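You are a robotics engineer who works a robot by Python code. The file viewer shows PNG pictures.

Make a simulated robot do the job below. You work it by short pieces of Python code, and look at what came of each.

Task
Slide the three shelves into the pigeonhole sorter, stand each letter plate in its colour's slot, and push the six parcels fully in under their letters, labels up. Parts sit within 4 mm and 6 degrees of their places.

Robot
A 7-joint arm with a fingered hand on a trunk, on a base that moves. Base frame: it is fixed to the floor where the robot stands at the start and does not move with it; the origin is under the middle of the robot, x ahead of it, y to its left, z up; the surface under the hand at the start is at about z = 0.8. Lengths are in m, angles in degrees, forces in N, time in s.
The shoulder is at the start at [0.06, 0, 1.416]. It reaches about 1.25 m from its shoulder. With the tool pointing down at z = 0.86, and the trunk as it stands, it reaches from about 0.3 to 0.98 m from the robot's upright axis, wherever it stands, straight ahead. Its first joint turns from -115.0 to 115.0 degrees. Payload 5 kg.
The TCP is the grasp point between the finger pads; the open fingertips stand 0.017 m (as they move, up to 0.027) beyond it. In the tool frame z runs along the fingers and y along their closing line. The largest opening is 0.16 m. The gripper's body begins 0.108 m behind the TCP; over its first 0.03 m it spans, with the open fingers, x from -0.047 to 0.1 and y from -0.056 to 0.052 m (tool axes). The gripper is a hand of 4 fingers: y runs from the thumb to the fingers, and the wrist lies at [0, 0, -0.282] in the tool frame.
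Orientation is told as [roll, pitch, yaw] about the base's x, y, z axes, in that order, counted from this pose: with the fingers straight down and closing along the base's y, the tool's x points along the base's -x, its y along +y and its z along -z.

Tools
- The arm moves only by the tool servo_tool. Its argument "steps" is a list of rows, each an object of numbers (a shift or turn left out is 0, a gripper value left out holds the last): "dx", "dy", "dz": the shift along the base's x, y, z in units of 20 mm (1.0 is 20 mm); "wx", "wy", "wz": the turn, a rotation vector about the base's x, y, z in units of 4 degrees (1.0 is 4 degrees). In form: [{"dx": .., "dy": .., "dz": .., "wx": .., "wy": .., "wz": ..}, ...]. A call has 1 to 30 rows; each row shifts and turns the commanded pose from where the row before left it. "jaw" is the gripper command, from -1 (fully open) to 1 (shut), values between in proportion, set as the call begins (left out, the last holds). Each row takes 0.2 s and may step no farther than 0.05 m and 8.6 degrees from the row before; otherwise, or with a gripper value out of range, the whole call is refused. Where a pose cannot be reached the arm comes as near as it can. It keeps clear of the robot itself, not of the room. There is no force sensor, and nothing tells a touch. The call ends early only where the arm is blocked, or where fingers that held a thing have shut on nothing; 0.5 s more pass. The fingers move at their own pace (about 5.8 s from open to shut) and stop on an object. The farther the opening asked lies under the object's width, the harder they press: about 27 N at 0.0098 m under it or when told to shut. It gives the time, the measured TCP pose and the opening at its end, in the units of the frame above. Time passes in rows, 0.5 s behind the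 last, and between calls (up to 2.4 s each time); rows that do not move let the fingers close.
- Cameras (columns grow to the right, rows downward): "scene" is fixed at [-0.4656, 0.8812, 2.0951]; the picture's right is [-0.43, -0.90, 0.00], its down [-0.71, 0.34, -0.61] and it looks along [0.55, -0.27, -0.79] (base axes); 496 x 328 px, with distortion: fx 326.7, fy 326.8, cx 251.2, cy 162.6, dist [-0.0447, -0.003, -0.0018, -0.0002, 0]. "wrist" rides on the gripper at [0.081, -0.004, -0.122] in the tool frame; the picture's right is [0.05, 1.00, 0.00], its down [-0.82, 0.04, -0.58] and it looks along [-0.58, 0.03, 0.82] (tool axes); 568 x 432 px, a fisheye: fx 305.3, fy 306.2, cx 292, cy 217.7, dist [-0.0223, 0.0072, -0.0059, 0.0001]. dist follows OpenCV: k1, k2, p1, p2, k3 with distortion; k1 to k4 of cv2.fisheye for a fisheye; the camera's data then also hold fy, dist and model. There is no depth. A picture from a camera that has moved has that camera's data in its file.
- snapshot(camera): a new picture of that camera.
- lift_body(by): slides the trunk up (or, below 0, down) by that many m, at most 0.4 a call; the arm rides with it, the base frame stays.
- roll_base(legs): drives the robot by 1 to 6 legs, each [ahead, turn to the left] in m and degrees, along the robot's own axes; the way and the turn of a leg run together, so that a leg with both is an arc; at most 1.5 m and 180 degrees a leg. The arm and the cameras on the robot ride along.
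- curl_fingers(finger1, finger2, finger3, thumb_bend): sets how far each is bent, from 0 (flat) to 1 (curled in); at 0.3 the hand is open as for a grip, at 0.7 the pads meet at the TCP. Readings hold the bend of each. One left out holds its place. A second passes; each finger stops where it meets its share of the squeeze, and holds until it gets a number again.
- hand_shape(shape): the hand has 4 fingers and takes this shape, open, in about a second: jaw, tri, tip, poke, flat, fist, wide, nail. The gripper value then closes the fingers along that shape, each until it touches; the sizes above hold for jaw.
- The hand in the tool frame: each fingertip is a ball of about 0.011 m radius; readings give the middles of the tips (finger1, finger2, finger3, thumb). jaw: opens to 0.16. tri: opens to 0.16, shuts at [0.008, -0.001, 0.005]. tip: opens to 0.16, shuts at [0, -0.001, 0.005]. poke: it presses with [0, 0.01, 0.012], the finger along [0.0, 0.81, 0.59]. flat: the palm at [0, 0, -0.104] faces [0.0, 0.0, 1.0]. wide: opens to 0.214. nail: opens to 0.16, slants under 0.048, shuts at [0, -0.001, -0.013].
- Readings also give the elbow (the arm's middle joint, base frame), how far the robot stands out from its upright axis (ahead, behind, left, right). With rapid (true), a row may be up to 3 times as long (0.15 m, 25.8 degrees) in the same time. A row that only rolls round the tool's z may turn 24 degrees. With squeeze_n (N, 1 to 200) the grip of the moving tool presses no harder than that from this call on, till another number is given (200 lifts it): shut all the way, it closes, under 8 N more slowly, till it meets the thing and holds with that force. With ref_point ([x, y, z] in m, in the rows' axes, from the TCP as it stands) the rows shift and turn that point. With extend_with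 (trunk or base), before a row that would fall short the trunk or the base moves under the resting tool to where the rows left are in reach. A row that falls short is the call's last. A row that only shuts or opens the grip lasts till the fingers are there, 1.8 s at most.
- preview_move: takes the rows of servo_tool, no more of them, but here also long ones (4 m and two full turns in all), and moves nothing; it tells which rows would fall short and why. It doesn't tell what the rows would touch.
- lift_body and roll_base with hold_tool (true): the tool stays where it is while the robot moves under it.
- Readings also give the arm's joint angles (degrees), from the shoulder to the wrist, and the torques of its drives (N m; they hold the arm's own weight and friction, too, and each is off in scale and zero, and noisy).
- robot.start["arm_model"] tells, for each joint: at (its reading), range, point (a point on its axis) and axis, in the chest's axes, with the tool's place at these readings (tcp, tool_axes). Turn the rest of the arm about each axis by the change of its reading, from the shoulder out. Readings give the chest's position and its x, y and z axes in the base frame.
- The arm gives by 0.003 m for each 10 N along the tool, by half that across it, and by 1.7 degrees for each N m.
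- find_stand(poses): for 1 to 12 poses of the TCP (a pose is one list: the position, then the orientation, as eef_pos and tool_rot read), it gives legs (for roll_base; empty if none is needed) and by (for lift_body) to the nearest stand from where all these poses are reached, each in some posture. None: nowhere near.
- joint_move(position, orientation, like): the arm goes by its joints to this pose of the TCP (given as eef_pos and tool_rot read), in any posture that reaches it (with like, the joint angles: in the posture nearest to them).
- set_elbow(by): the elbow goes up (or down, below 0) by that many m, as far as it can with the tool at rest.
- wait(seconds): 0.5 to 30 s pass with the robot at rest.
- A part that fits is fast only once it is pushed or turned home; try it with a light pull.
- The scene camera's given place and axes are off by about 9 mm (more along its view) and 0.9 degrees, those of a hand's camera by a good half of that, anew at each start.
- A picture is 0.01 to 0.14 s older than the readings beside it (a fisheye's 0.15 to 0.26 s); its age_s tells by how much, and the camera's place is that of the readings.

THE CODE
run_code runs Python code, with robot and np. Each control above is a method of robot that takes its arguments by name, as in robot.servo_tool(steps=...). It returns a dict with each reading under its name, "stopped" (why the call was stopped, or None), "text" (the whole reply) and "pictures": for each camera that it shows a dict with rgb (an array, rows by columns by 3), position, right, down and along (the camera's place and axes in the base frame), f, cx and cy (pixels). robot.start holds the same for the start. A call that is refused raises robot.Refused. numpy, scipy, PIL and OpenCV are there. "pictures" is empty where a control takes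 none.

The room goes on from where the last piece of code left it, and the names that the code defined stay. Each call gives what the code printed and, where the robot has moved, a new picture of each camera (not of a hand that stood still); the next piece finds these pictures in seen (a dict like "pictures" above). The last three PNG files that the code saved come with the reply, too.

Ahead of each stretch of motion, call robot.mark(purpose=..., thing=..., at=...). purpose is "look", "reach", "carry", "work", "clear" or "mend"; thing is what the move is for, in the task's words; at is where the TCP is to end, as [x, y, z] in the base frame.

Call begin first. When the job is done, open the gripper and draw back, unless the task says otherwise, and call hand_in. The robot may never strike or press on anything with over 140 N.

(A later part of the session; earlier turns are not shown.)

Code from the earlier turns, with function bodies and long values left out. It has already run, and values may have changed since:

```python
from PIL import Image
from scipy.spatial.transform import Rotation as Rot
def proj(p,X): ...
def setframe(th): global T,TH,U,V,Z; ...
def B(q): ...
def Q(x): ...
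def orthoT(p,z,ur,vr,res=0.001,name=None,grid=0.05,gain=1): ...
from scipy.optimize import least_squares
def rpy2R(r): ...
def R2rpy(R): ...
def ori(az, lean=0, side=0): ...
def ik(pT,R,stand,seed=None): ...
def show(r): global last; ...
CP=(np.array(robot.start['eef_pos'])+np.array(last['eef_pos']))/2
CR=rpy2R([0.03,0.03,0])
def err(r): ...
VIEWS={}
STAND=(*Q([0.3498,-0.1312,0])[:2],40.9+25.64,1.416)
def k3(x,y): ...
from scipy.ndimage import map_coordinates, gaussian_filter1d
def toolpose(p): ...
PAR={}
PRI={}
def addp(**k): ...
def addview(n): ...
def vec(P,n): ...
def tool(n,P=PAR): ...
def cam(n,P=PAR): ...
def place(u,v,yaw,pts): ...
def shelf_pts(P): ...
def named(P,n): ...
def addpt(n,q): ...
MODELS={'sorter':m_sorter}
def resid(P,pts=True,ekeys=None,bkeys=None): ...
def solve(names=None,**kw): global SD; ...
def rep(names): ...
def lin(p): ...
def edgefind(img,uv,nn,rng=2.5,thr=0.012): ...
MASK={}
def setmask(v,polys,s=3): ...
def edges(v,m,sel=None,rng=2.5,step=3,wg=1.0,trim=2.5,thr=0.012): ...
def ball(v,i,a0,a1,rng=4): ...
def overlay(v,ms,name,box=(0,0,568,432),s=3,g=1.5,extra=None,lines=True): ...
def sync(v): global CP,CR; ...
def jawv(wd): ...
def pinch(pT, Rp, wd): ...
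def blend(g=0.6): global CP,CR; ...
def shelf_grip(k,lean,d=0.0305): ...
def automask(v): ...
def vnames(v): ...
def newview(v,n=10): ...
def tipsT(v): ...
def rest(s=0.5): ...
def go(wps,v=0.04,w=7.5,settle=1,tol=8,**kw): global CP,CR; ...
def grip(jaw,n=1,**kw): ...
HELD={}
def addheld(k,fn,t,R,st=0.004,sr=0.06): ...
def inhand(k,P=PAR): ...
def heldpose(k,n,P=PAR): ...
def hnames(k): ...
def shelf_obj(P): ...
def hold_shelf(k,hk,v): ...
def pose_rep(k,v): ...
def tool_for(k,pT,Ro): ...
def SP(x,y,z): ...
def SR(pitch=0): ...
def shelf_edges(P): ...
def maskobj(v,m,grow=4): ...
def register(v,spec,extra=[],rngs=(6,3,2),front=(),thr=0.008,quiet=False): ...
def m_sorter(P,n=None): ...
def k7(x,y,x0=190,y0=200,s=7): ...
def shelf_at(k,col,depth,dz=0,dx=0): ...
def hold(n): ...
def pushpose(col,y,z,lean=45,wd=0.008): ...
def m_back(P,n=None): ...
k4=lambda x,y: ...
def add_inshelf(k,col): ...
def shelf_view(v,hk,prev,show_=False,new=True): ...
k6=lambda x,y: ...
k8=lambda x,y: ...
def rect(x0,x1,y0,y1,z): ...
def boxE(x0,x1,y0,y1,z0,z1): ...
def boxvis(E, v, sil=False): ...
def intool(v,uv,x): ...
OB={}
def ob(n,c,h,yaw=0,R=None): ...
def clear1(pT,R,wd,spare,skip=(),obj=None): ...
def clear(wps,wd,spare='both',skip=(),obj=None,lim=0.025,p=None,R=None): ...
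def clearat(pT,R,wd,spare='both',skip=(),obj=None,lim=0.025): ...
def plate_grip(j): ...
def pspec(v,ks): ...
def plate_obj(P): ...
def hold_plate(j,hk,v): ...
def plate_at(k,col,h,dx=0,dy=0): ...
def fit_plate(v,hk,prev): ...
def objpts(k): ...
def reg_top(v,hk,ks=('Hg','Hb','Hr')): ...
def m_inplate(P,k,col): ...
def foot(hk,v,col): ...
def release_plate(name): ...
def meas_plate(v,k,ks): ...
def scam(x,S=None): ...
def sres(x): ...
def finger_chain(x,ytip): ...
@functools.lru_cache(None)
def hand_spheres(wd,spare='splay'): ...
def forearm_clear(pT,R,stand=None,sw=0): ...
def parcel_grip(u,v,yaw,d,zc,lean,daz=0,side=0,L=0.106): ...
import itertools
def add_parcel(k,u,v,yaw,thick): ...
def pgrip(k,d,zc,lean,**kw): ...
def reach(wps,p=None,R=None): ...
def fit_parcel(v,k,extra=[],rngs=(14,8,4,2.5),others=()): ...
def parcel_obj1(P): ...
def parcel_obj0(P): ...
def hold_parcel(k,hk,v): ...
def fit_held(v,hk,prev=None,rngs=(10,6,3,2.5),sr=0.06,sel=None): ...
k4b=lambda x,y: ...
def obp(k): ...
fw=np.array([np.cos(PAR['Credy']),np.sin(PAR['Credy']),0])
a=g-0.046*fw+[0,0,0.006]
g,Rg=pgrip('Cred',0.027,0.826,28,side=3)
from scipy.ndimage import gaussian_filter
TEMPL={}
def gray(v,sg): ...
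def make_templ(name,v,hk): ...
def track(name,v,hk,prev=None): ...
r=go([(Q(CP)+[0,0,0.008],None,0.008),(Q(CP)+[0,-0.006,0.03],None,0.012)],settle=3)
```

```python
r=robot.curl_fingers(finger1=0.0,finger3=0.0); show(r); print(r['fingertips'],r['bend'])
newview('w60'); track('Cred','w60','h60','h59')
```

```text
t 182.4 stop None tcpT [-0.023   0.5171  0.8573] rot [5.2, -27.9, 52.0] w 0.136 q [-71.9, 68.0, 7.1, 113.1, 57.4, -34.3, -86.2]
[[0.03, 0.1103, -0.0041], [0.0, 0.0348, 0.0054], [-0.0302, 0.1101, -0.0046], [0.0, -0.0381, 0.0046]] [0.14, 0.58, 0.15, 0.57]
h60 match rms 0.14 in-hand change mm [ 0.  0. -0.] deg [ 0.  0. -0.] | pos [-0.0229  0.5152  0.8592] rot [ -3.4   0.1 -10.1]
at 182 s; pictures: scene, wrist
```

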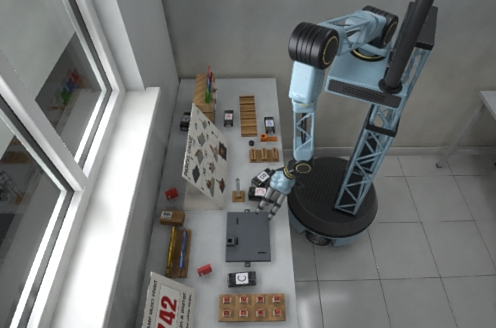

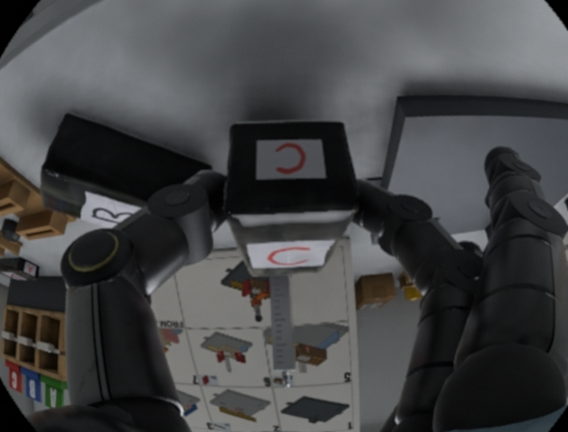

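```python
del OB['Cred']; ob('post',(0.003,0.647,0.875),(0.012,0.012,0.075))
def parcel_at(hk,col,depth,gap,yaw=0,dx=0,pitch=0):
    th=HELD[hk][0] is parcel_obj1
    zfl=PAR['zf'] if th else PAR['zg']+0.0028
    Ro=SR()@Rot.from_euler('z',yaw,degrees=True).as_matrix()@Rot.from_euler('x',pitch,degrees=True).as_matrix()
    ctr=B(SP(col*PAR['pit']+dx,depth-PAR['aL'],zfl+gap))   # middle of the underside
    return tool_for(hk,Q(ctr+Ro@[0,0.021-PAR['aL'],0.03 if th else 0.02]),Ro)
for yw in (0,4,6,8):
    print(yw,end=' '); clearat(*parcel_at('h60',1,0.058,0.001,yw,0.001),0.05,'splay',lim=0.012)
sync('w60')
b=parcel_at('h60',1,-0.010,0.005)
path=[(Q(CP)+[0.02,-0.005,0.05],None),((0.15,0.535,0.925),b[1]),((0.38,0.57,0.925),None),(b[0]+[-0.02,-0.04,0.002],None),(b[0]+[0,-0.012,0],None,0.018),(*b,0.006)]
assert clear(path,0.05,obj=objpts('h60'),lim=0.04)>0.005 and reach(path)>0.3
r=go(path,v=0.03,settle=3); print(r['fingertips'])
def parcel_view(name,v,hk,prev,show_=True):
    newview(v); track(name,v,hk,prev)
    m=MASK[v].copy(); MASK[v]=m|maskobj(v,hk,4)
    for k in INP: MASK[v]|=maskobj(v,k,3)
    register(v,{'sorter':None},rngs=(5,3,2)); MASK[v]=m
    t,R=heldpose(hk,v); E=HELD[hk][0](PAR).reshape(-1,3); lo,hi=E.min(0),E.max(0)
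    print('nose bottom',Q(t+R@[0,hi[1],lo[2]])-SP(0,0,0),'rear bottom',Q(t+R@[0,lo[1],lo[2]])-SP(0,0,0))
    if show_: overlay(v,[hk,'sorter'],'a.png',(130,80,450,340),3,g=2)
INP=[]
parcel_view('Cred','w61','h61','h60')
```

```text
0 clear: sorter -3(f3@1.0), tab0 -2(f3@1.0), tab-1 7(f3@1.0)
4 clear: tab0 -0(f3@1.0), sorter 6(f3@1.0), tab-1 8(f3@1.0)
6 clear: tab0 1(f3@1.0), sorter 5(thumb@1.0), tab-1 10(f3@1.0)
8 clear: tab0 4(f3@1.0), sorter 4(thumb@1.0), tab-1 12(f3@1.0)
clear: tab1 6(obj@1.0), sorter 10(obj@1.0), Bblack 17(obj@0.03), postfoot 20(obj@0.01), gauge 28(f1@0.01), table 29(obj@0.01), post 31(obj@0.13), tab0 32(obj@0.96)
reach 0.408..0.578 forearm {}
t 188.8 stop None tcpT [0.6203 0.6874 0.9139] rot [5.2, -31.1, 62.1] w 0.1386 q [-6.0, 62.9, -11.6, 116.7, -43.4, -37.0, -65.8]
   err mm [-1.3 -1.5 -0.6] deg [-0.27  0.06 -0.15] tq [-1.77, -45.52, -1.05, -5.57, 0.24, -1.68, 0.46]
[[0.0297, 0.1134, -0.005], [0.0004, 0.0344, 0.0062], [-0.0304, 0.1119, -0.0048], [0.0, -0.0381, 0.0046]]
h61 match rms 0.21 in-hand change mm [-0.2  0.   0. ] deg [-0.4 -0.2  0. ] | pos [0.6214 0.6855 0.9153] rot [-0.   0.4 -0. ]
rms 0.918 158
rms 0.519 160
rms 0.45 159
tool [0.6214 0.689  0.9146] vs cmd [-0.2  0.1  0.1] [-0.26 -0.05 -0.23] vs read [ 0.   1.  -0.1]
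nose bottom [ 0.0795 -0.0098  0.8851] rear bottom [ 0.0795 -0.1162  0.8852]
at 189 s; pictures: scene, wrist, a.png
```

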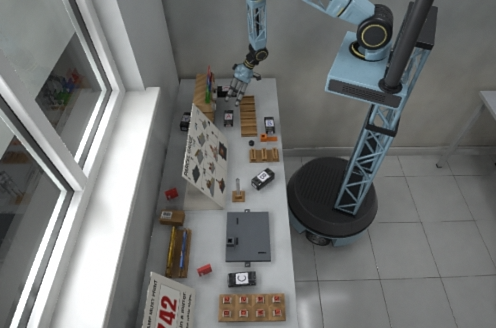

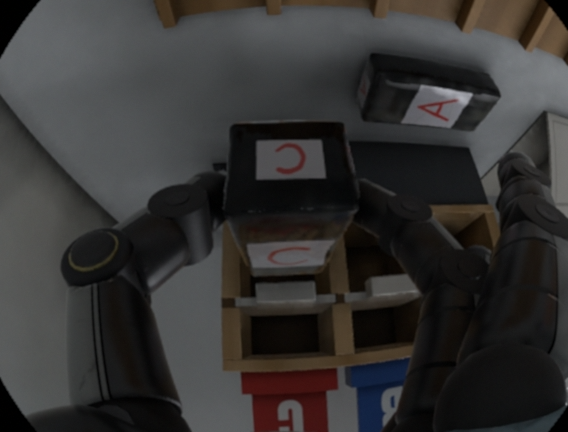

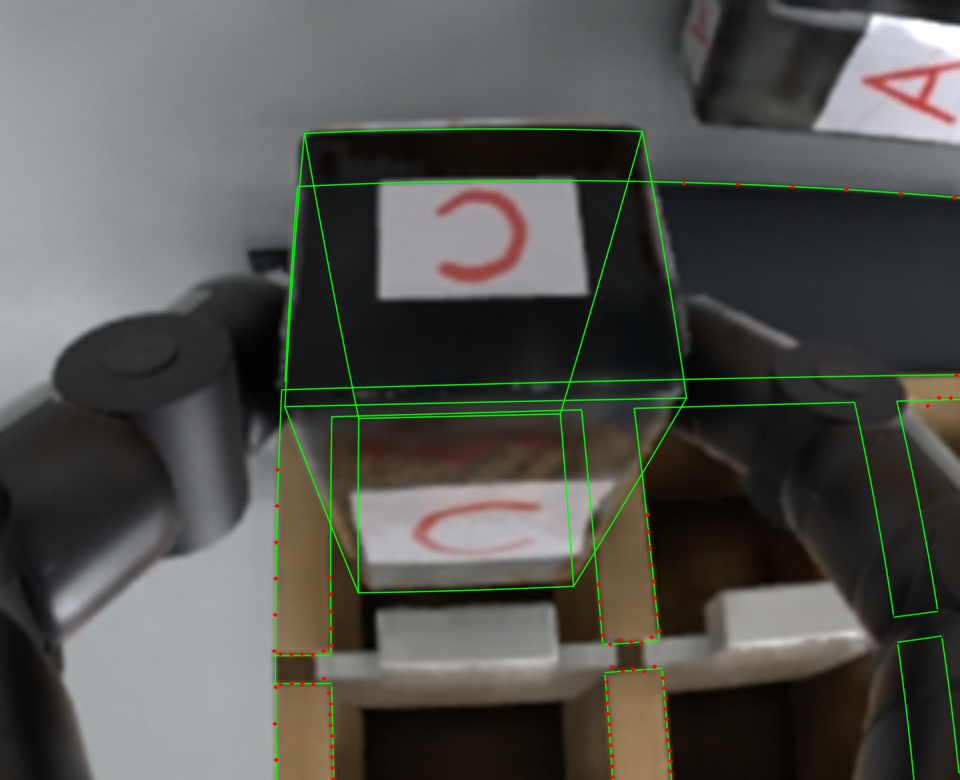

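```python
OB_sorter=OB.pop('sorter')
su,sv=PAR['su'],PAR['sv']
for i,c_ in enumerate((-1.5,-.5,.5,1.5)): ob('wall%d'%i,(su+c_*PAR['pit'],sv+0.0467,0.933),(0.0072,0.0467,0.062))
ob('floor',(su,sv+0.0467,0.876),(0.1265,0.0467,0.004)); ob('plinth',(su,sv+0.0467,0.836),(0.1265,0.041,0.036)); ob('roofb',(su,sv+0.0467,0.9912),(0.1265,0.0467,0.0046)); ob('shelves',(su,sv+0.0467,0.9453),(0.1265,0.0467,0.003)); ob('backw',(su,sv+0.0887,0.898),(0.1265,0.0047,0.098))
def parcel_at(hk,col,depth,gap,yaw=0,dx=0,pitch=0,roll=0):
    th=HELD[hk][0] is parcel_obj1
    zfl=PAR['zf'] if th else PAR['zg']+0.0028
    Ro=SR()@Rot.from_euler('ZXY',[yaw,pitch,roll],degrees=True).as_matrix()
    ctr=B(SP(col*PAR['pit']+dx,depth-PAR['aL'],zfl+gap+0.025*abs(np.sin(np.radians(roll)))))
    return tool_for(hk,Q(ctr+Ro@[0,0.021-PAR['aL'],0.03 if th else 0.02]),Ro)
def objpts(k,n=14):
    t,R=inhand(k); E=HELD[k][0](PAR); ts=np.linspace(0,1,n)[:,None,None]
    return (E[:,0]*(1-ts)+E[:,1]*ts).reshape(-1,3)@R.T+t
op=objpts('h61')
for yw,pt,rl in itertools.product((5,7,9),(0,5),(0,4)):
    print(yw,pt,rl,end=' '); clearat(*parcel_at('h61',1,0.059,0.001,yw,0.002,pt,rl),0.05,0.112,obj=op,lim=0.010,skip=['floor'])
```

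```text
5 0 0 clear: tab0 -10(f3@1.0), shelves 1(f3@1.0), wall1 2(f3@1.0), wall2 5(obj@1.0), wall3 5(thumb@1.0), plinth 9(obj@1.0), tab1 10(obj@1.0)
5 0 4 clear: tab0 -8(f3@1.0), shelves 1(f3@1.0), wall3 2(obj@1.0), wall1 4(f3@1.0), wall2 5(obj@1.0), tab1 6(obj@1.0), plinth 9(obj@1.0)
5 5 0 clear: tab0 -6(f3@1.0), wall3 5(obj@1.0), wall2 5(obj@1.0), shelves 7(f3@1.0), wall1 7(f3@1.0), plinth 9(obj@1.0)
5 5 4 clear: tab0 -8(f3@1.0), wall3 2(obj@1.0), wall2 5(obj@1.0), shelves 6(f3@1.0), tab1 7(obj@1.0), plinth 9(obj@1.0), wall1 9(f3@1.0)
7 0 0 clear: tab0 -8(f3@1.0), wall2 3(obj@1.0), wall3 4(thumb@1.0), shelves 5(f3@1.0), wall1 6(f3@1.0), plinth 9(obj@1.0), tab1 10(obj@1.0)
7 0 4 clear: tab0 -9(f3@1.0), wall3 2(obj@1.0), wall2 3(obj@1.0), shelves 4(f3@1.0), tab1 6(obj@1.0), wall1 7(f3@1.0), plinth 9(obj@1.0)
7 5 0 clear: tab0 -3(f3@1.0), wall2 3(obj@1.0), wall3 5(obj@1.0), plinth 9(obj@1.0)
7 5 4 clear: tab0 -5(f3@1.0), wall3 2(obj@1.0), wall2 3(obj@1.0), tab1 7(obj@1.0), plinth 9(obj@1.0), shelves 9(obj@1.0)
9 0 0 clear: tab0 -5(f3@1.0), wall2 2(obj@1.0), wall3 2(thumb@1.0), shelves 9(f3@1.0), plinth 9(obj@1.0), tab1 10(obj@1.0), wall1 10(f3@1.0)
9 0 4 clear: tab0 -7(f3@1.0), wall2 2(obj@1.0), wall3 2(thumb@1.0), tab1 6(obj@1.0), shelves 8(f3@1.0), plinth 9(obj@1.0)
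9 5 0 clear: tab0 -1(f3@1.0), wall2 2(obj@1.0), wall3 4(thumb@1.0), plinth 9(obj@1.0), tab1 10(obj@1.0)
9 5 4 clear: tab0 -2(f3@1.0), wall2 2(obj@1.0), wall3 2(obj@1.0), tab1 6(obj@1.0), plinth 9(obj@1.0), shelves 9(obj@1.0)
at 189 s; pictures: none, as the robot has not moved
```

```python
def parcel_com(hk,col,m,gap,yaw=0,dx=0,pitch=0,roll=0):
    # COM m inside the front face; gap: underside over the floor's front edge
    th=HELD[hk][0] is parcel_obj1; H=PAR['aH%d'%th]; sp_=np.sin(np.radians(pitch))
    d=m+H/2*sp_
    return parcel_at(hk,col,PAR['aL']+d,gap+d*np.tan(np.radians(pitch))+0.025*abs(np.sin(np.radians(yaw))*sp_),yaw,dx,pitch,roll)
near=[k for k in OB if not (k.startswith('wall') and k[4].isdigit()) and k not in ('shelves','tab0','tab1','tab-1','roofb','holders','Pg','Pb','Pr','board')]
res=[]
for yw,pt,rl,dx in itertools.product((4,6,8),(5,8,11,14),(-4,-2,0),(-0.001,0.001,0.003)):
    c=clear1(*parcel_com('h61',1,0.006,0.001,yw,dx,pt,rl),0.05,0.112,near,op)
    res.append((min(x[0] for x in c.values()),yw,pt,rl,dx,{k:(round(1000*x[0]),x[1]) for k,x in c.items() if x[0]<0.008}))
res.sort(key=lambda x:-x[0])
for x in res[:12]: print(round(1000*x[0],1),*x[1:])
```

```text
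0.7 8 14 0 0.001 {'tab0': (1, 'f3'), 'tab1': (7, 'obj'), 'wall2': (2, 'obj'), 'wall3': (2, 'thumb'), 'shelves': (2, 'obj')}
0.4 8 14 -2 0.001 {'tab0': (1, 'f3'), 'tab1': (8, 'obj'), 'wall2': (2, 'obj'), 'wall3': (3, 'thumb'), 'shelves': (0, 'obj')}
0.3 8 11 -2 0.001 {'tab0': (0, 'f3'), 'wall2': (1, 'obj'), 'wall3': (3, 'thumb'), 'shelves': (4, 'obj')}
0.2 8 14 -2 0.003 {'tab0': (0, 'f3'), 'tab1': (7, 'obj'), 'wall2': (4, 'obj'), 'wall3': (3, 'thumb'), 'shelves': (0, 'obj')}
-0.1 8 11 -4 0.003 {'tab0': (0, 'f3'), 'wall2': (2, 'obj'), 'wall3': (3, 'obj'), 'shelves': (2, 'obj')}
-0.1 8 14 0 0.003 {'tab0': (0, 'f3'), 'tab1': (6, 'obj'), 'wall2': (4, 'obj'), 'wall3': (2, 'thumb'), 'shelves': (2, 'obj')}
-0.2 6 14 -2 -0.001 {'tab0': (0, 'f3'), 'tab1': (8, 'obj'), 'wall2': (1, 'obj'), 'wall3': (4, 'thumb'), 'shelves': (1, 'obj')}
-0.4 8 11 -4 0.001 {'tab0': (1, 'f3'), 'tab1': (7, 'obj'), 'wall2': (0, 'obj'), 'wall3': (3, 'thumb'), 'shelves': (2, 'obj')}
-0.4 8 14 0 -0.001 {'tab0': (2, 'f3'), 'tab1': (8, 'obj'), 'wall2': (0, 'obj'), 'wall3': (2, 'thumb'), 'shelves': (2, 'obj')}
-0.5 8 14 -2 -0.001 {'tab0': (2, 'f3'), 'tab1': (8, 'obj'), 'wall2': (0, 'obj'), 'wall3': (3, 'thumb'), 'shelves': (0, 'obj')}
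-0.5 8 11 0 -0.001 {'tab0': (1, 'f3'), 'wall2': (-1, 'obj'), 'wall3': (3, 'thumb'), 'shelves': (5, 'obj')}
-0.6 6 14 0 -0.001 {'tab0': (-1, 'f3'), 'wall2': (1, 'obj'), 'wall3': (4, 'thumb'), 'shelves': (2, 'obj')}
at 189 s; pictures: none, as the robot has not moved
```

```python
sync('w61')
pc=np.array([0,-0.0005,0.005]); pin0=Q(CP+CR@pc); R61=CR.copy(); print(pin0-SP(0,0,0))
def piv(R_,x,y,z,dl=0,yaw=0):
    R=Rot.from_euler('z',yaw,degrees=True).as_matrix()@R_@Rot.from_euler('y',-dl,degrees=True).as_matrix()
    return Q(B(SP(x,y,z))-R@pc),R
x0=pin0[0]-PAR['su']
for dl in (20,30,40):
    for yw in (0,3,5):
        print(dl,yw,end=' '); clearat(*piv(R61,x0+0.026*np.sin(np.radians(yw)),-0.019,0.9055,dl,yw),0.05,0.112,lim=0.015)
print(R2rpy(piv(R61,x0,-0.019,0.9055,35,3)[1]), ik(*piv(R61,x0,-0.019,0.9055,35,3),STAND,seed=np.array(last['joint angles'])))
```

```text
[ 0.0798 -0.09    0.9103]
20 0 clear: tab0 -8(f3@1.0), shelves -1(f3@1.0), wall1 -1(f3@1.0), wall3 7(thumb@1.0), wall2 7(f2@1.0)
20 3 clear: tab0 -5(f3@1.0), wall3 5(thumb@1.0), shelves 5(f3@1.0), wall1 5(f3@1.0), wall2 9(f2@1.0)
20 5 clear: tab0 -3(f3@1.0), wall3 3(thumb@1.0), shelves 9(f3@1.0), wall1 9(f3@1.0), wall2 11(f2@1.0)
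30 0 clear: tab0 -4(f3@1.0), shelves 4(f3@1.0), wall1 5(f3@1.0), wall3 7(thumb@1.0), wall2 7(f2@1.0)
30 3 clear: tab0 -1(f3@1.0), wall3 5(thumb@1.0), wall2 9(f2@1.0), shelves 10(f3@1.0), wall1 11(f3@1.0)
30 5 clear: tab0 1(f3@1.0), wall3 3(thumb@1.0), wall2 10(f2@1.0), shelves 14(f3@1.0), wall1 15(f3@1.0)
40 0 clear: tab0 0(f3@1.0), wall3 7(thumb@1.0), wall2 7(f2@1.0), shelves 10(f3@1.0), wall1 10(f3@1.0)
40 3 clear: tab0 3(f3@1.0), wall3 5(thumb@1.0), wall2 9(f2@1.0)
40 5 clear: wall3 3(thumb@1.0), tab0 6(f3@1.0), wall2 10(f2@1.0)
[ 10.6447 -65.8468  57.9765] (array([  8.,  77.,   0., 110., -35., -72., -90.]), 0.0, array([0.65, 0.51, 1.48]))
at 189 s; pictures: none, as the robot has not moved
```

```python
robot.mark(purpose='work',thing='thick parcel C',at=B(piv(R61,x0+0.0015,-0.019,0.9055,40,3.5)[0]).tolist())
r=go([(*piv(R61,x0,-0.056,0.9095,3),0.009),(*piv(R61,x0,-0.042,0.9085,16),0.004)],w=2.7,settle=3); print(r['fingertips'])
parcel_view('Cred','w62','h62','h61')
```

```text
t 191.3 stop None tcpT [0.6205 0.7351 0.9117] rot [6.5, -47.2, 60.1] w 0.1386 q [-5.9, 68.9, -11.5, 114.8, -32.8, -55.8, -74.2]
   err mm [-0.9 -0.9 -0.2] deg [0.17 0.08 0.16] tq [-3.7, -46.74, 1.29, -3.43, -0.14, -1.99, 0.8]
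[[0.0297, 0.1134, -0.005], [0.0004, 0.0344, 0.0062], [-0.0304, 0.1119, -0.0048], [0.0, -0.0381, 0.0046]]
h62 match rms 0.52 in-hand change mm [ 0.2  0.2 -0.6] deg [-0.3 12.9 -0.2] | pos [0.6209 0.7324 0.9135] rot [3.2 0.5 0.3]
rms 0.49 194
rms 0.497 194
rms 0.379 190
tool [0.6206 0.7345 0.9127] vs cmd [-0.8 -1.5  0.8] [0.18 0.01 0.11] vs read [-0.4 -0.2  0.6]
nose bottom [0.0781 0.0376 0.889 ] rear bottom [ 0.0785 -0.0687  0.883 ]
at 191 s; pictures: scene, wrist, a.png
```

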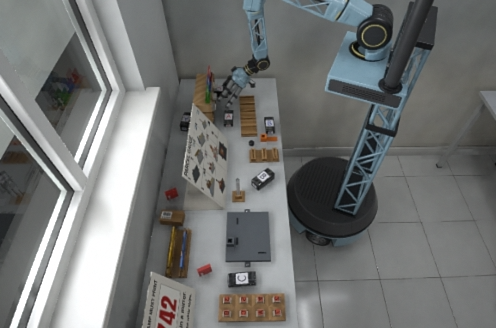

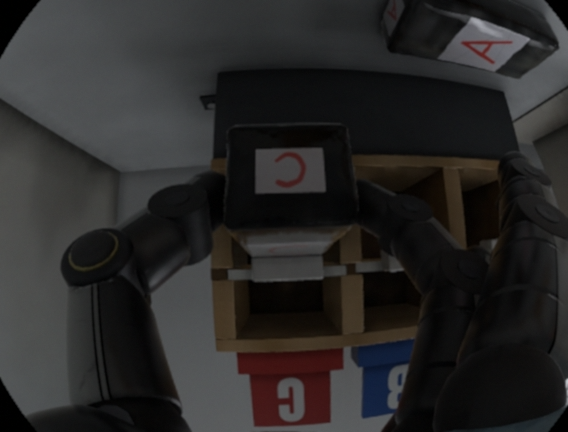

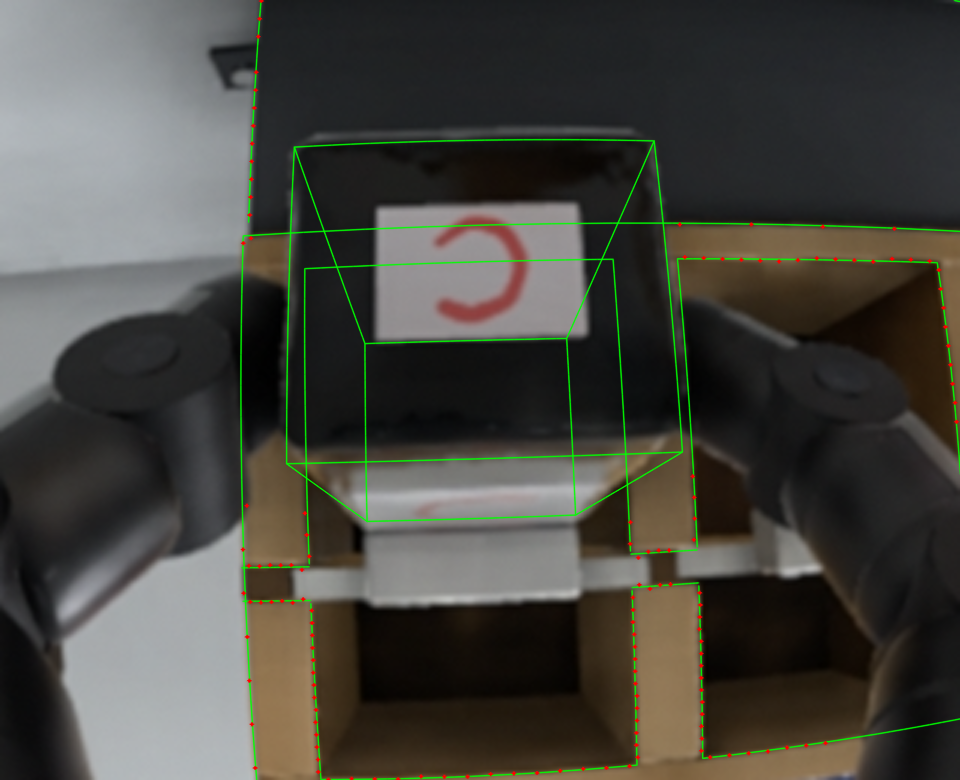

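```python
sync('w62')
r=go([(*piv(R61,x0+0.001,-0.032,0.908,38,2),0.004),(*piv(R61,x0+0.0015,-0.019,0.9055,40,3.5),0.004)],w=3,settle=3); print(r['fingertips'])
def endonly(name):
    P_,ne,ref,h0=TEMPL[name]; TEMPL[name+'e']=(np.r_[P_[:ne],P_[:ne]],ne,{k:np.r_[x[:ne],x[:ne]] for k,x in ref.items()},h0); return name+'e'
def prepivot(hk,new,a):
    t,R=inhand(hk); Rr=Rot.from_euler('y',a,degrees=True).as_matrix(); addheld(new,HELD[hk][0],pc+Rr@(t-pc),Rr@R)
parcel_view(endonly('Cred'),'w63','h63','h62'); print(tipsT('w63')-SP(0,0,0))
```

```text
t 194.4 stop None tcpT [0.6243 0.7588 0.9057] rot [13.9, -70.5, 55.6] w 0.1386 q [-0.3, 80.8, -8.4, 108.0, -31.5, -82.8, -82.5]
   err mm [ 1.3  0.9 -1.4] deg [-0.2   0.25  0.54] tq [-3.91, -46.68, 0.8, -0.44, 0.1, -2.9, 0.65]
[[0.0297, 0.1134, -0.005], [0.0004, 0.0344, 0.0062], [-0.0304, 0.1119, -0.0048], [0.0, -0.0381, 0.0046]]
h63 match rms 0.24 in-hand change mm [4.1 0.1 2.8] deg [-1.  30.9  1.2] | pos [0.6238 0.7597 0.9052] rot [-4.   2.3  4.5]
rms 0.808 213
rms 0.655 209
rms 0.491 203
tool [0.6237 0.7582 0.9058] vs cmd [ 0.6  0.3 -1.3] [-0.17  0.09  0.23] vs read [-0.4 -0.7 -0.3]
nose bottom [0.0739 0.0602 0.8691] rear bottom [ 0.0823 -0.0457  0.8765]
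[[-0.0319 -0.0459  0.8882]
 [ 0.0471 -0.0201  0.9061]
 [-0.0274 -0.0258  0.9447]
 [ 0.1193 -0.0164  0.9014]]
at 194 s; pictures: scene, wrist, a.png
```

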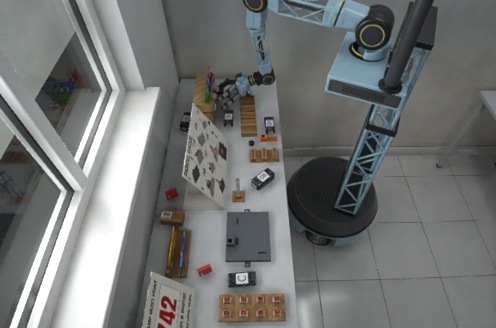

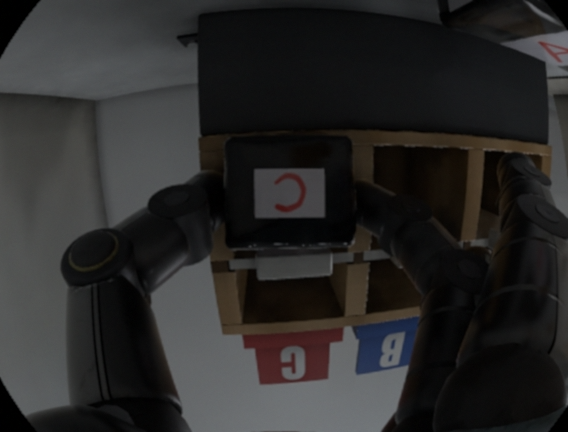

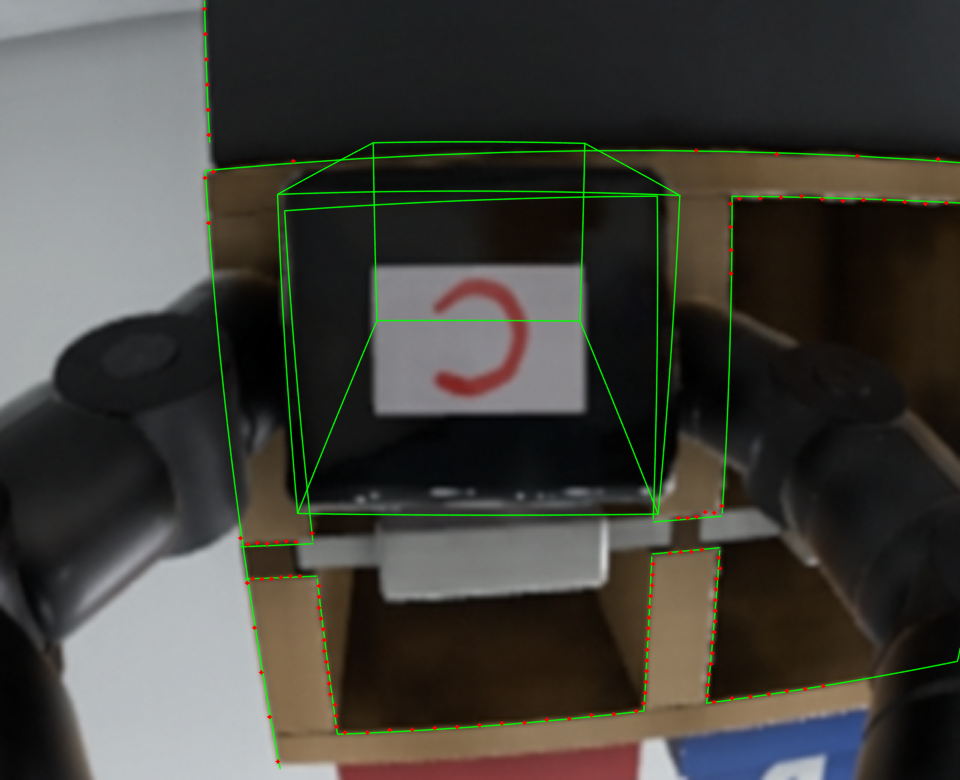

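```python
sync('w63')
r=grip(jawv(0.064),1)
newview('w64')
def add_inparcel(k,col,th,depth,x=0,yaw=0):
    addp(**{k+'d':(depth,0.01),k+'x':(x,0.005),k+'y':(np.radians(yaw),0.08)})
    def mod(P,n):
        z0=P['zf'] if th else P['zg']+0.0028
        E=np.array(boxE(-P['aW'],P['aW'],-P['aL'],P['aL'],z0,z0+P['aH%d'%th]))@Rot.from_euler('z',P[k+'y']).as_matrix().T
        return place(P['su'],P['sv'],P['sy'],E+[col*P['pit']+P[k+'x'],P[k+'d']-P['aL'],0])
    MODELS[k]=mod
add_inparcel('C1',1,1,0.060,-0.001,4)
m=MASK['w64'].copy(); MASK['w64']=m|maskobj('w64','C1',4); register('w64',{'sorter':None},rngs=(4,2)); MASK['w64']=m
overlay('w64',['C1'],'a.png',(130,80,450,340),3,g=2.5)
```

```text
t 195.9 stop None tcpT [0.6244 0.7589 0.9055] rot [13.8, -70.5, 55.4] w 0.0649 q [-0.3, 80.8, -8.4, 107.9, -31.5, -82.8, -82.5]
   tips [[0.0303, 0.1233, -0.0143], [0.0001, 0.0425, 0.0058], [-0.0302, 0.1231, -0.014], [-0.0005, -0.0445, 0.0041]]
rms 0.721 210
rms 0.408 201
tool [0.6234 0.7583 0.9056] vs cmd [-0.3  0.1 -0.2] [ 0.05 -0.01 -0.11] vs read [-0.7 -0.7 -0.3]
at 196 s; pictures: scene, wrist, a.png
```

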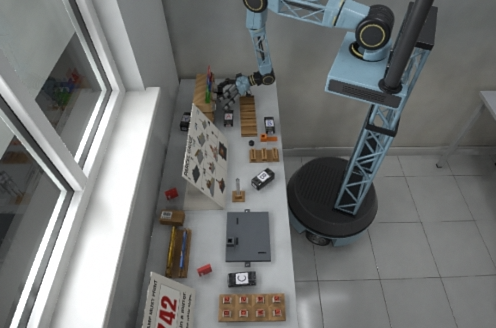

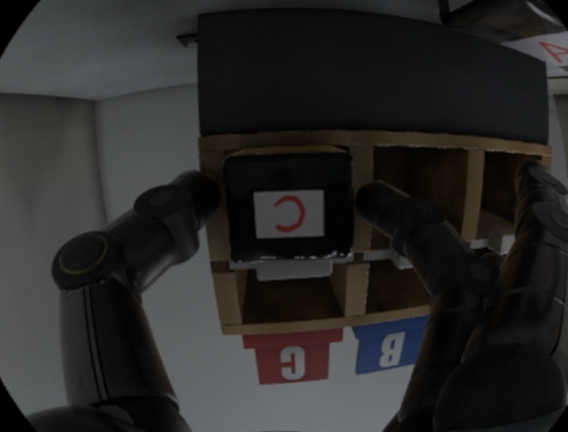

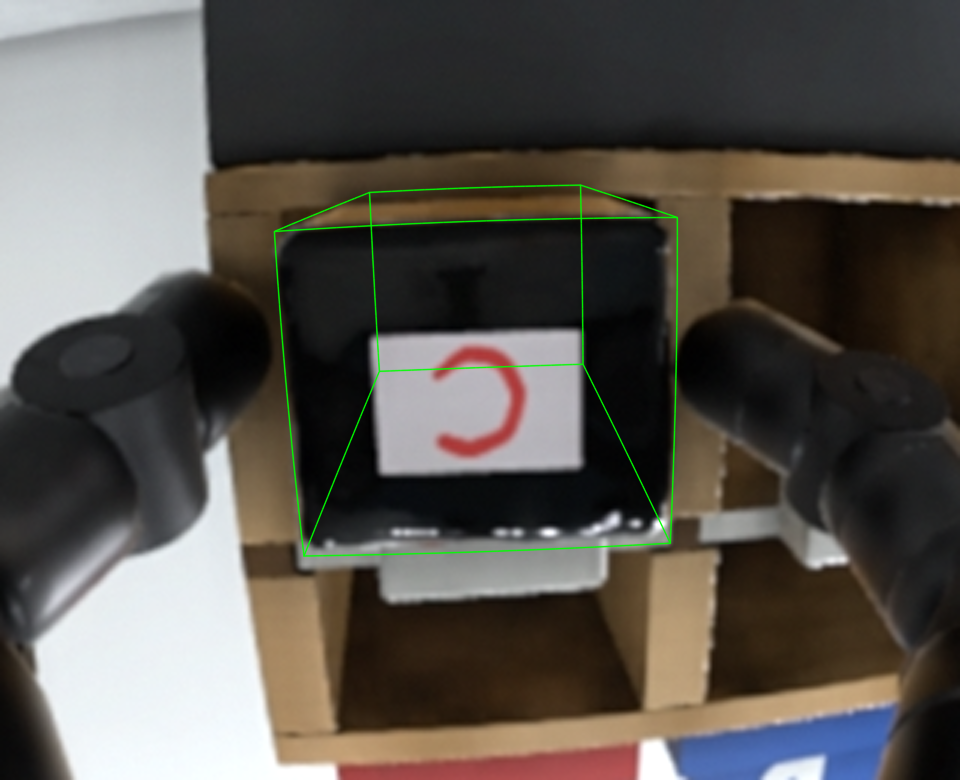

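```python
def ppose(col,y,z,lean,dx=0): return pinch(SP(col*PAR['pit']+dx,y,z),ori(90+np.degrees(PAR['sy']),lean),1e3)
def push_parcel(name,col,z,y0,lean,dx0=0,yend=-0.0315):
    # y0: place of the parcel's outer end
    robot.mark(purpose='reach',thing=name+"'s end",at=B(ppose(col,y0-0.02,z,lean)[0]).tolist())
    pin=Q(CP+CR@pc)-SP(0,0,0)
    a=Q(CP)+[col*PAR['pit']+dx0-pin[0],y0-0.012-pin[1],0]
    go([(a,None)],v=0.013,settle=0)
    r=go([ppose(col,y0-0.02,z,lean,dx0*0.6)],v=0.002,w=3,settle=4,jaw=jawv(0.014))
    if r['grip_width']>0.02: r=rest(0.5)
    e=ppose(col,yend,z,lean)
    robot.mark(purpose='work',thing=name,at=B(e[0]).tolist())
    r=go([ppose(col,-0.039,z,lean),(*e,0.004)],v=0.007,settle=3,tol=14); print(r['fingertips'])
    print('pinch at',Q(np.array(r['eef_pos'])+rpy2R(r['tool_rot'])@pc)-SP(col*PAR['pit'],0,0))
clearat(*ppose(1,-0.0365,0.902,58),0.014,'both',lim=0.02); clearat(*ppose(1,-0.0365,0.902,58),0.014,'splay',lim=0.02)
sync('w64')
push_parcel('thick parcel C',1,0.902,-0.045,58,dx0=0.003)
newview('w65')
```

```text
clear: tab0 -2(f3@1.0), tab-1 15(f3@1.0), shelves 16(f3@1.0), wall1 16(f3@1.0)
clear: tab-1 15(f3@1.0)
t 197.0 stop None tcpT [0.6241 0.7204 0.905 ] rot [13.8, -70.5, 55.4] w 0.0647 q [0.7, 81.4, -9.4, 111.6, -32.5, -87.1, -84.1]
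   err mm [-0.5  0.5 -0.6] deg [-0.09  0.13  0.11] tq [-3.9, -43.55, 0.79, -1.77, -0.19, -2.3, 0.53]
t 199.3 stop None tcpT [0.623  0.7121 0.9047] rot [0.3, -57.9, 63.8] w 0.013 q [-4.3, 74.6, -10.5, 117.3, -25.0, -72.7, -84.8]
   err mm [-0.2 -0.3  0.1] deg [-0.1   0.16 -0.33] tq [-3.07, -42.69, -1.21, -2.31, -0.07, -2.06, 0.41]
t 201.6 stop None tcpT [0.622  0.7353 0.9053] rot [0.3, -57.5, 63.4] w 0.0147 q [-5.3, 74.2, -9.9, 114.9, -23.8, -69.1, -83.7]
   err mm [  0.6 -10.6   0.7] deg [-0.5   0.16 -0.73] tq [-8.63, -56.58, 5.53, -13.87, 0.31, -5.57, 0.38]
[[0.0299, 0.1253, -0.0151], [0.0002, 0.0167, 0.0061], [-0.0297, 0.1252, -0.0148], [-0.0005, -0.0183, 0.0025]]
pinch at [ 0.0009 -0.0421  0.9026]
at 202 s; pictures: scene, wrist
```

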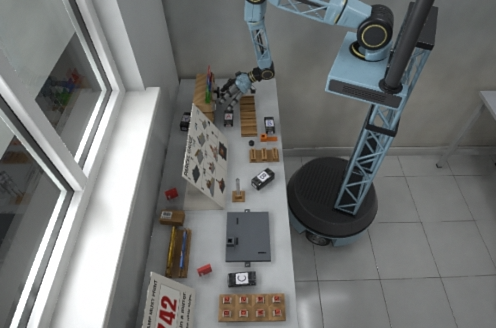

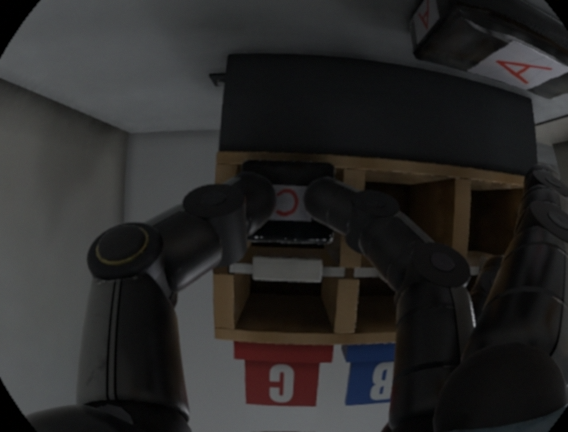

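```python
ims=[orthoT(cam(v),0.815,(0.43,0.585),(0.665,0.75),0.00024,None,0.02,2.5) for v in ('w29','w52','w49','w47')]
Image.fromarray(np.vstack([np.hstack(ims[:2]),np.hstack(ims[2:])])).save('a.png')
print([Q(cam(v)['position']).round(3) for v in ('w29','w52','w49','w47')])
m=MASK['w65'].copy(); PAR['C1d']=0.08; MASK['w65']=m|maskobj('w65','C1',4); register('w65',{'sorter':None},rngs=(4,2)); MASK['w65']=m
print(tipsT('w65')-SP(PAR['pit'],0,0))
```

```text
[array([0.482, 0.625, 1.047]), array([0.467, 0.783, 1.217]), array([0.464, 0.784, 1.196]), array([0.546, 0.787, 1.22 ])]
rms 0.508 195
rms 0.375 190
tool [0.6216 0.7358 0.9042] vs cmd [  0.3 -10.1  -0.5] [-0.58  0.05 -0.8 ] vs read [ 0.   0.4 -1.3]
[[-0.1257 -0.073   0.8872]
 [-0.0167 -0.0406  0.9007]
 [-0.1251 -0.0406  0.9373]
 [ 0.0183 -0.0437  0.9032]]
at 202 s; pictures: a.png
```

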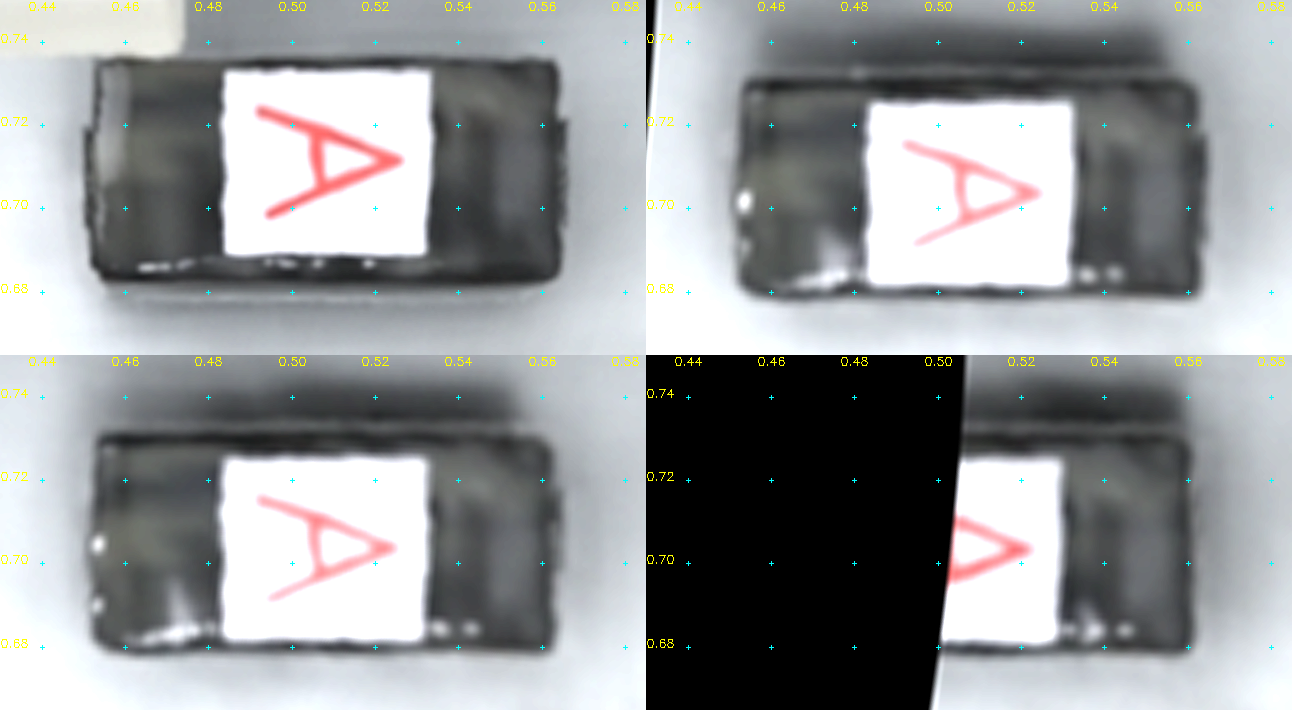

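```python
PAR['C1d']=0.0815; PAR['C1y']=0; PAR['C1x']=0; INP.append('C1'); ob('C1',(su+PAR['pit'],sv+0.029,0.902),(0.025,0.0555,0.022))
g,Rg=pgrip('Bblack',0.016,0.826,40)
fw=np.array([np.cos(PAR['Bblacky']),np.sin(PAR['Bblacky']),0]); pre=g-0.03*fw+[0,0,0.04]
path=[(Q(CP)+[0,-0.03,0],None,0.015),((0.50,0.64,0.92),ori(98,42)),((0.30,0.55,0.92),ori(115,38)),(pre+[0.02,0,0.035],Rg),(pre,Rg,0.015)]
assert clear(path+[(g,Rg)],0.064,'splay',skip=['C1'],lim=0.03)>0.005 and reach(path+[(g,Rg)])>0.3
clearat(g,Rg,0.05,0.112,skip=['Bblack'])
robot.mark(purpose='reach',thing='thick parcel B',at=B(g).tolist())
r=go(path[:2],v=0.03,settle=2,jaw=jawv(0.064)); newview('w66')
r=go(path[2:],v=0.04,settle=3)
newview('w67'); fit_parcel('w67','Bblack',rngs=(6,4,2.5))
overlay('w67',['Bblack'],'a.png',(160,80,420,280),3,g=2)
m=MASK['w66'].copy(); MASK['w66']=m|maskobj('w66','C1',4); register('w66',{'sorter':None},rngs=(5,3,2)); MASK['w66']=m
overlay('w66',['C1'],'b.png',(120,100,400,320),4,g=2)
```

```text
clear: Bblack 7(thumb@0.99), table 13(thumb@1.0), tab-1 16(f3@0.01), tab0 22(f3@0.01), wall3 25(thumb@0.01), wall2 26(f2@0.01), wall1 27(f3@0.01), shelves 28(f3@0.01)
reach 0.397..0.587 forearm {}
clear: table 13(thumb@1.0)
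t 203.6 stop None tcpT [0.5008 0.6447 0.9192] rot [0.2, -42.0, 72.2] w 0.0639 q [-14.3, 66.2, -9.2, 130.1, -23.4, -60.0, -87.7]
   err mm [ 0.8  4.7 -0.8] deg [-0.02  0.15 -0.03] tq [-2.62, -40.29, 0.56, 0.03, 0.01, -1.53, 0.32]
t 207.0 stop None tcpT [0.1326 0.4774 0.8699] rot [1.3, -40.3, 105.6] w 0.064 q [-44.4, 75.7, 5.6, 135.9, -9.9, -69.6, -104.7]
   err mm [-0.6 -0.6  0.1] deg [0.35 0.05 0.12] tq [-3.47, -39.87, 3.78, 5.19, -0.7, -1.57, 0.44]
rms 0.774 63
rms 0.837 82
rms 0.455 78
Bblack 0.0828 0.5319 130.8

rms 0.936 208
rms 0.709 212
rms 0.421 205
tool [0.4991 0.6435 0.9206] vs cmd [-0.9  3.5  0.6] [ 0.05 -0.04 -0.04] vs read [-1.3 -0.5  0.9]
at 207 s; pictures: scene, wrist, a.png, b.png
```

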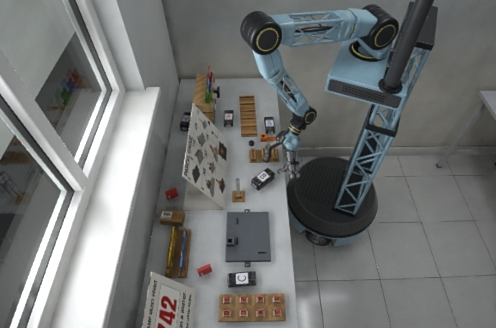

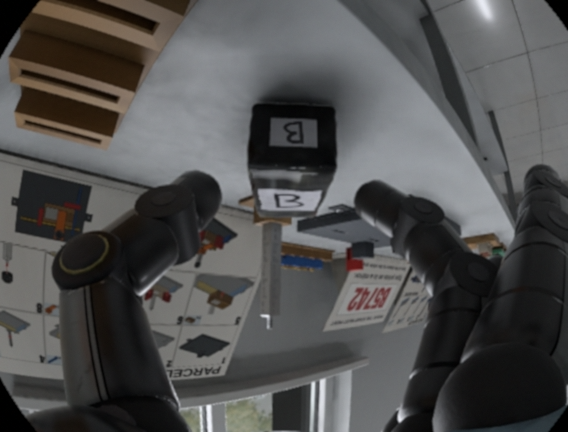

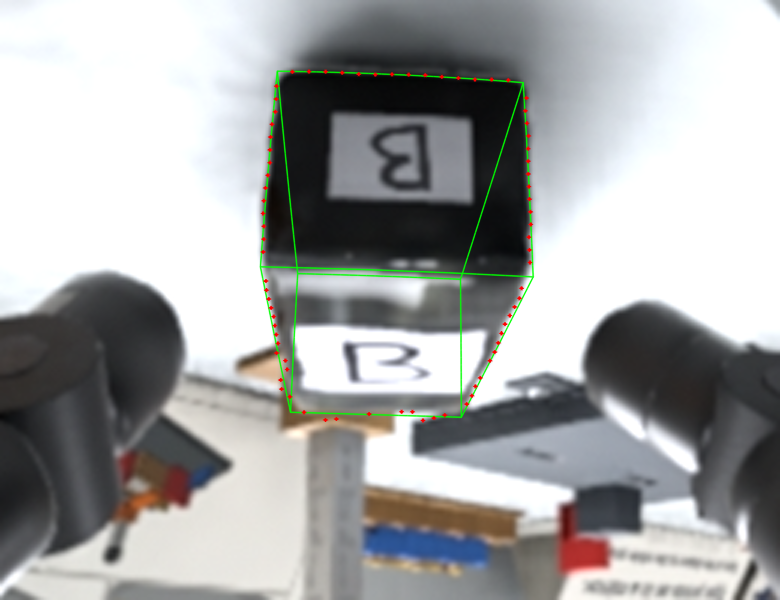

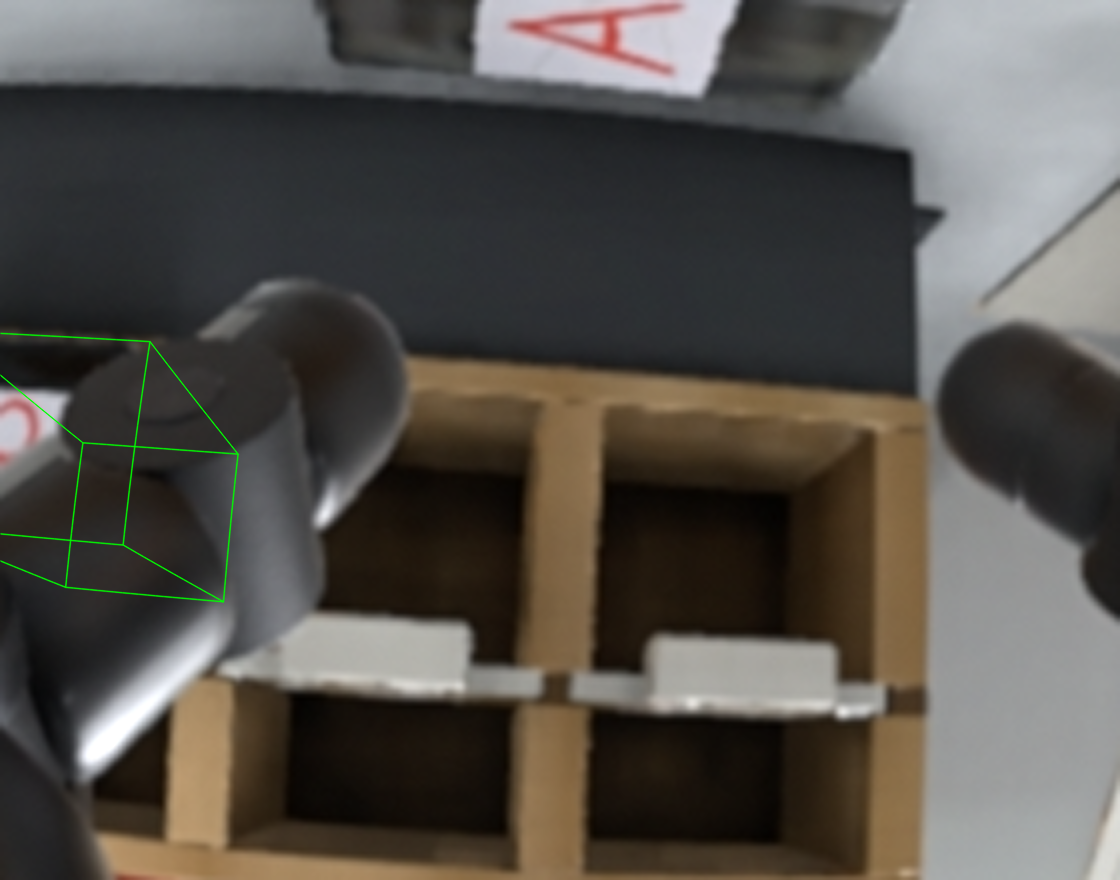

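```python
sync('w67'); g,Rg=pgrip('Bblack',0.015,0.826,40)
r=go([(g,Rg)],v=0.012,settle=3)
newview('w68'); fit_parcel('w68','Bblack',rngs=(6,4,2.5)); print(tipsT('w68'))
hold_parcel('Bblack','h68','w68'); make_templ('Bblack','w68','h68'); print('in hand',inhand('h68')[0])
assert abs(inhand('h68')[0][1])<0.004
r=grip(jawv(0.042),2,squeeze_n=13); print(r['bend'])
newview('w69'); track('Bblack','w69','h69')
```

```text
t 208.7 stop None tcpT [0.1104 0.5011 0.8302] rot [1.8, -39.9, 104.9] w 0.064 q [-44.9, 78.9, 6.6, 128.9, -8.8, -65.4, -104.2]
   err mm [0.7 0.8 0.4] deg [-0.2   0.08 -0.06] tq [-2.76, -40.03, 4.4, 4.66, -0.44, -1.4, 0.55]
rms 1.266 73
rms 1.055 71
rms 0.6 56
Bblack 0.0824 0.5302 132.8

[[0.0386 0.3933 0.8257]
 [0.0766 0.4772 0.8266]
 [0.0088 0.4283 0.8637]
 [0.1425 0.5326 0.8258]]
in hand [-0.006   0.0011  0.0057]
t 210.2 stop None tcpT [0.1105 0.5012 0.8301] rot [1.8, -39.9, 104.9] w 0.0501 q [-44.9, 78.9, 6.6, 128.9, -8.8, -65.4, -104.3]
   tips [[0.0303, 0.109, -0.0031], [0.0001, 0.0341, 0.0055], [-0.03, 0.1069, -0.0019], [0.0001, -0.0384, 0.0043]]
[0.14, 0.58, 0.17, 0.57]
h69 match rms 0.09 in-hand change mm [ 0.2 -1.5 -0.6] deg [-0.6  0.1 -0.4] | pos [0.1059 0.5072 0.8302] rot [-0.   0.1 43.5]
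at 210 s; pictures: scene, wrist
```

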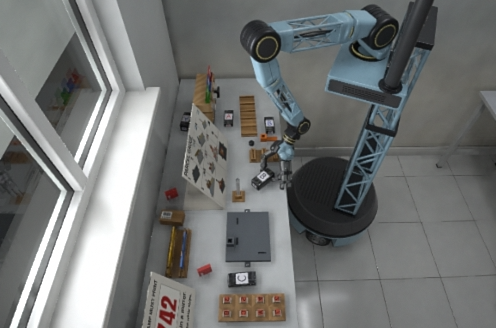

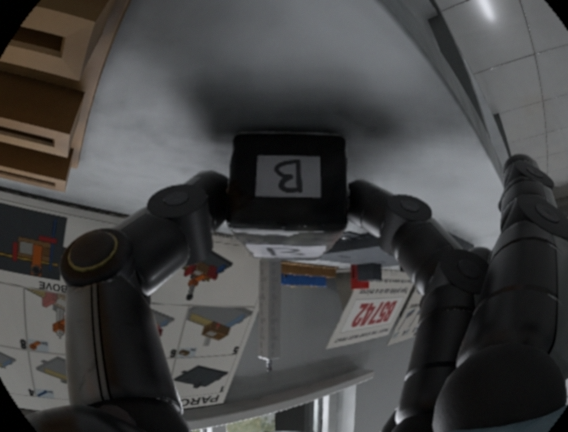

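```python
sync('w69')
robot.mark(purpose='carry',thing='thick parcel B',at=B(SP(0,-0.035,0.91)).tolist())
r=go([(Q(CP)+[0,0,0.006],None,0.006),(Q(CP)+[0.003,0,0.032],None,0.01)],settle=3); print(r['fingertips'])
newview('w70'); track('Bblack','w70','h70','h69')
overlay('w70',['h70'],'a.png',(130,80,450,300),3,g=2)
```

```text
t 211.8 stop None tcpT [0.1131 0.5005 0.8615] rot [1.8, -39.9, 104.9] w 0.05 q [-44.9, 75.0, 6.6, 132.3, -8.6, -64.9, -103.9]
   err mm [-0.6 -0.6 -0.8] deg [-0.05  0.07 -0.01] tq [-1.76, -39.77, 4.86, 2.17, -0.48, -1.77, 0.45]
[[0.0304, 0.1029, 0.0018], [0.0001, 0.0341, 0.0055], [-0.0301, 0.095, 0.0046], [0.0001, -0.0384, 0.0043]]
h70 match rms 0.24 in-hand change mm [-0.1 -0.  -0.6] deg [-0.3  3.4  0.3] | pos [0.1085 0.5069 0.8622] rot [-3.4  0.7 43.4]
at 212 s; pictures: scene, wrist, a.png
```

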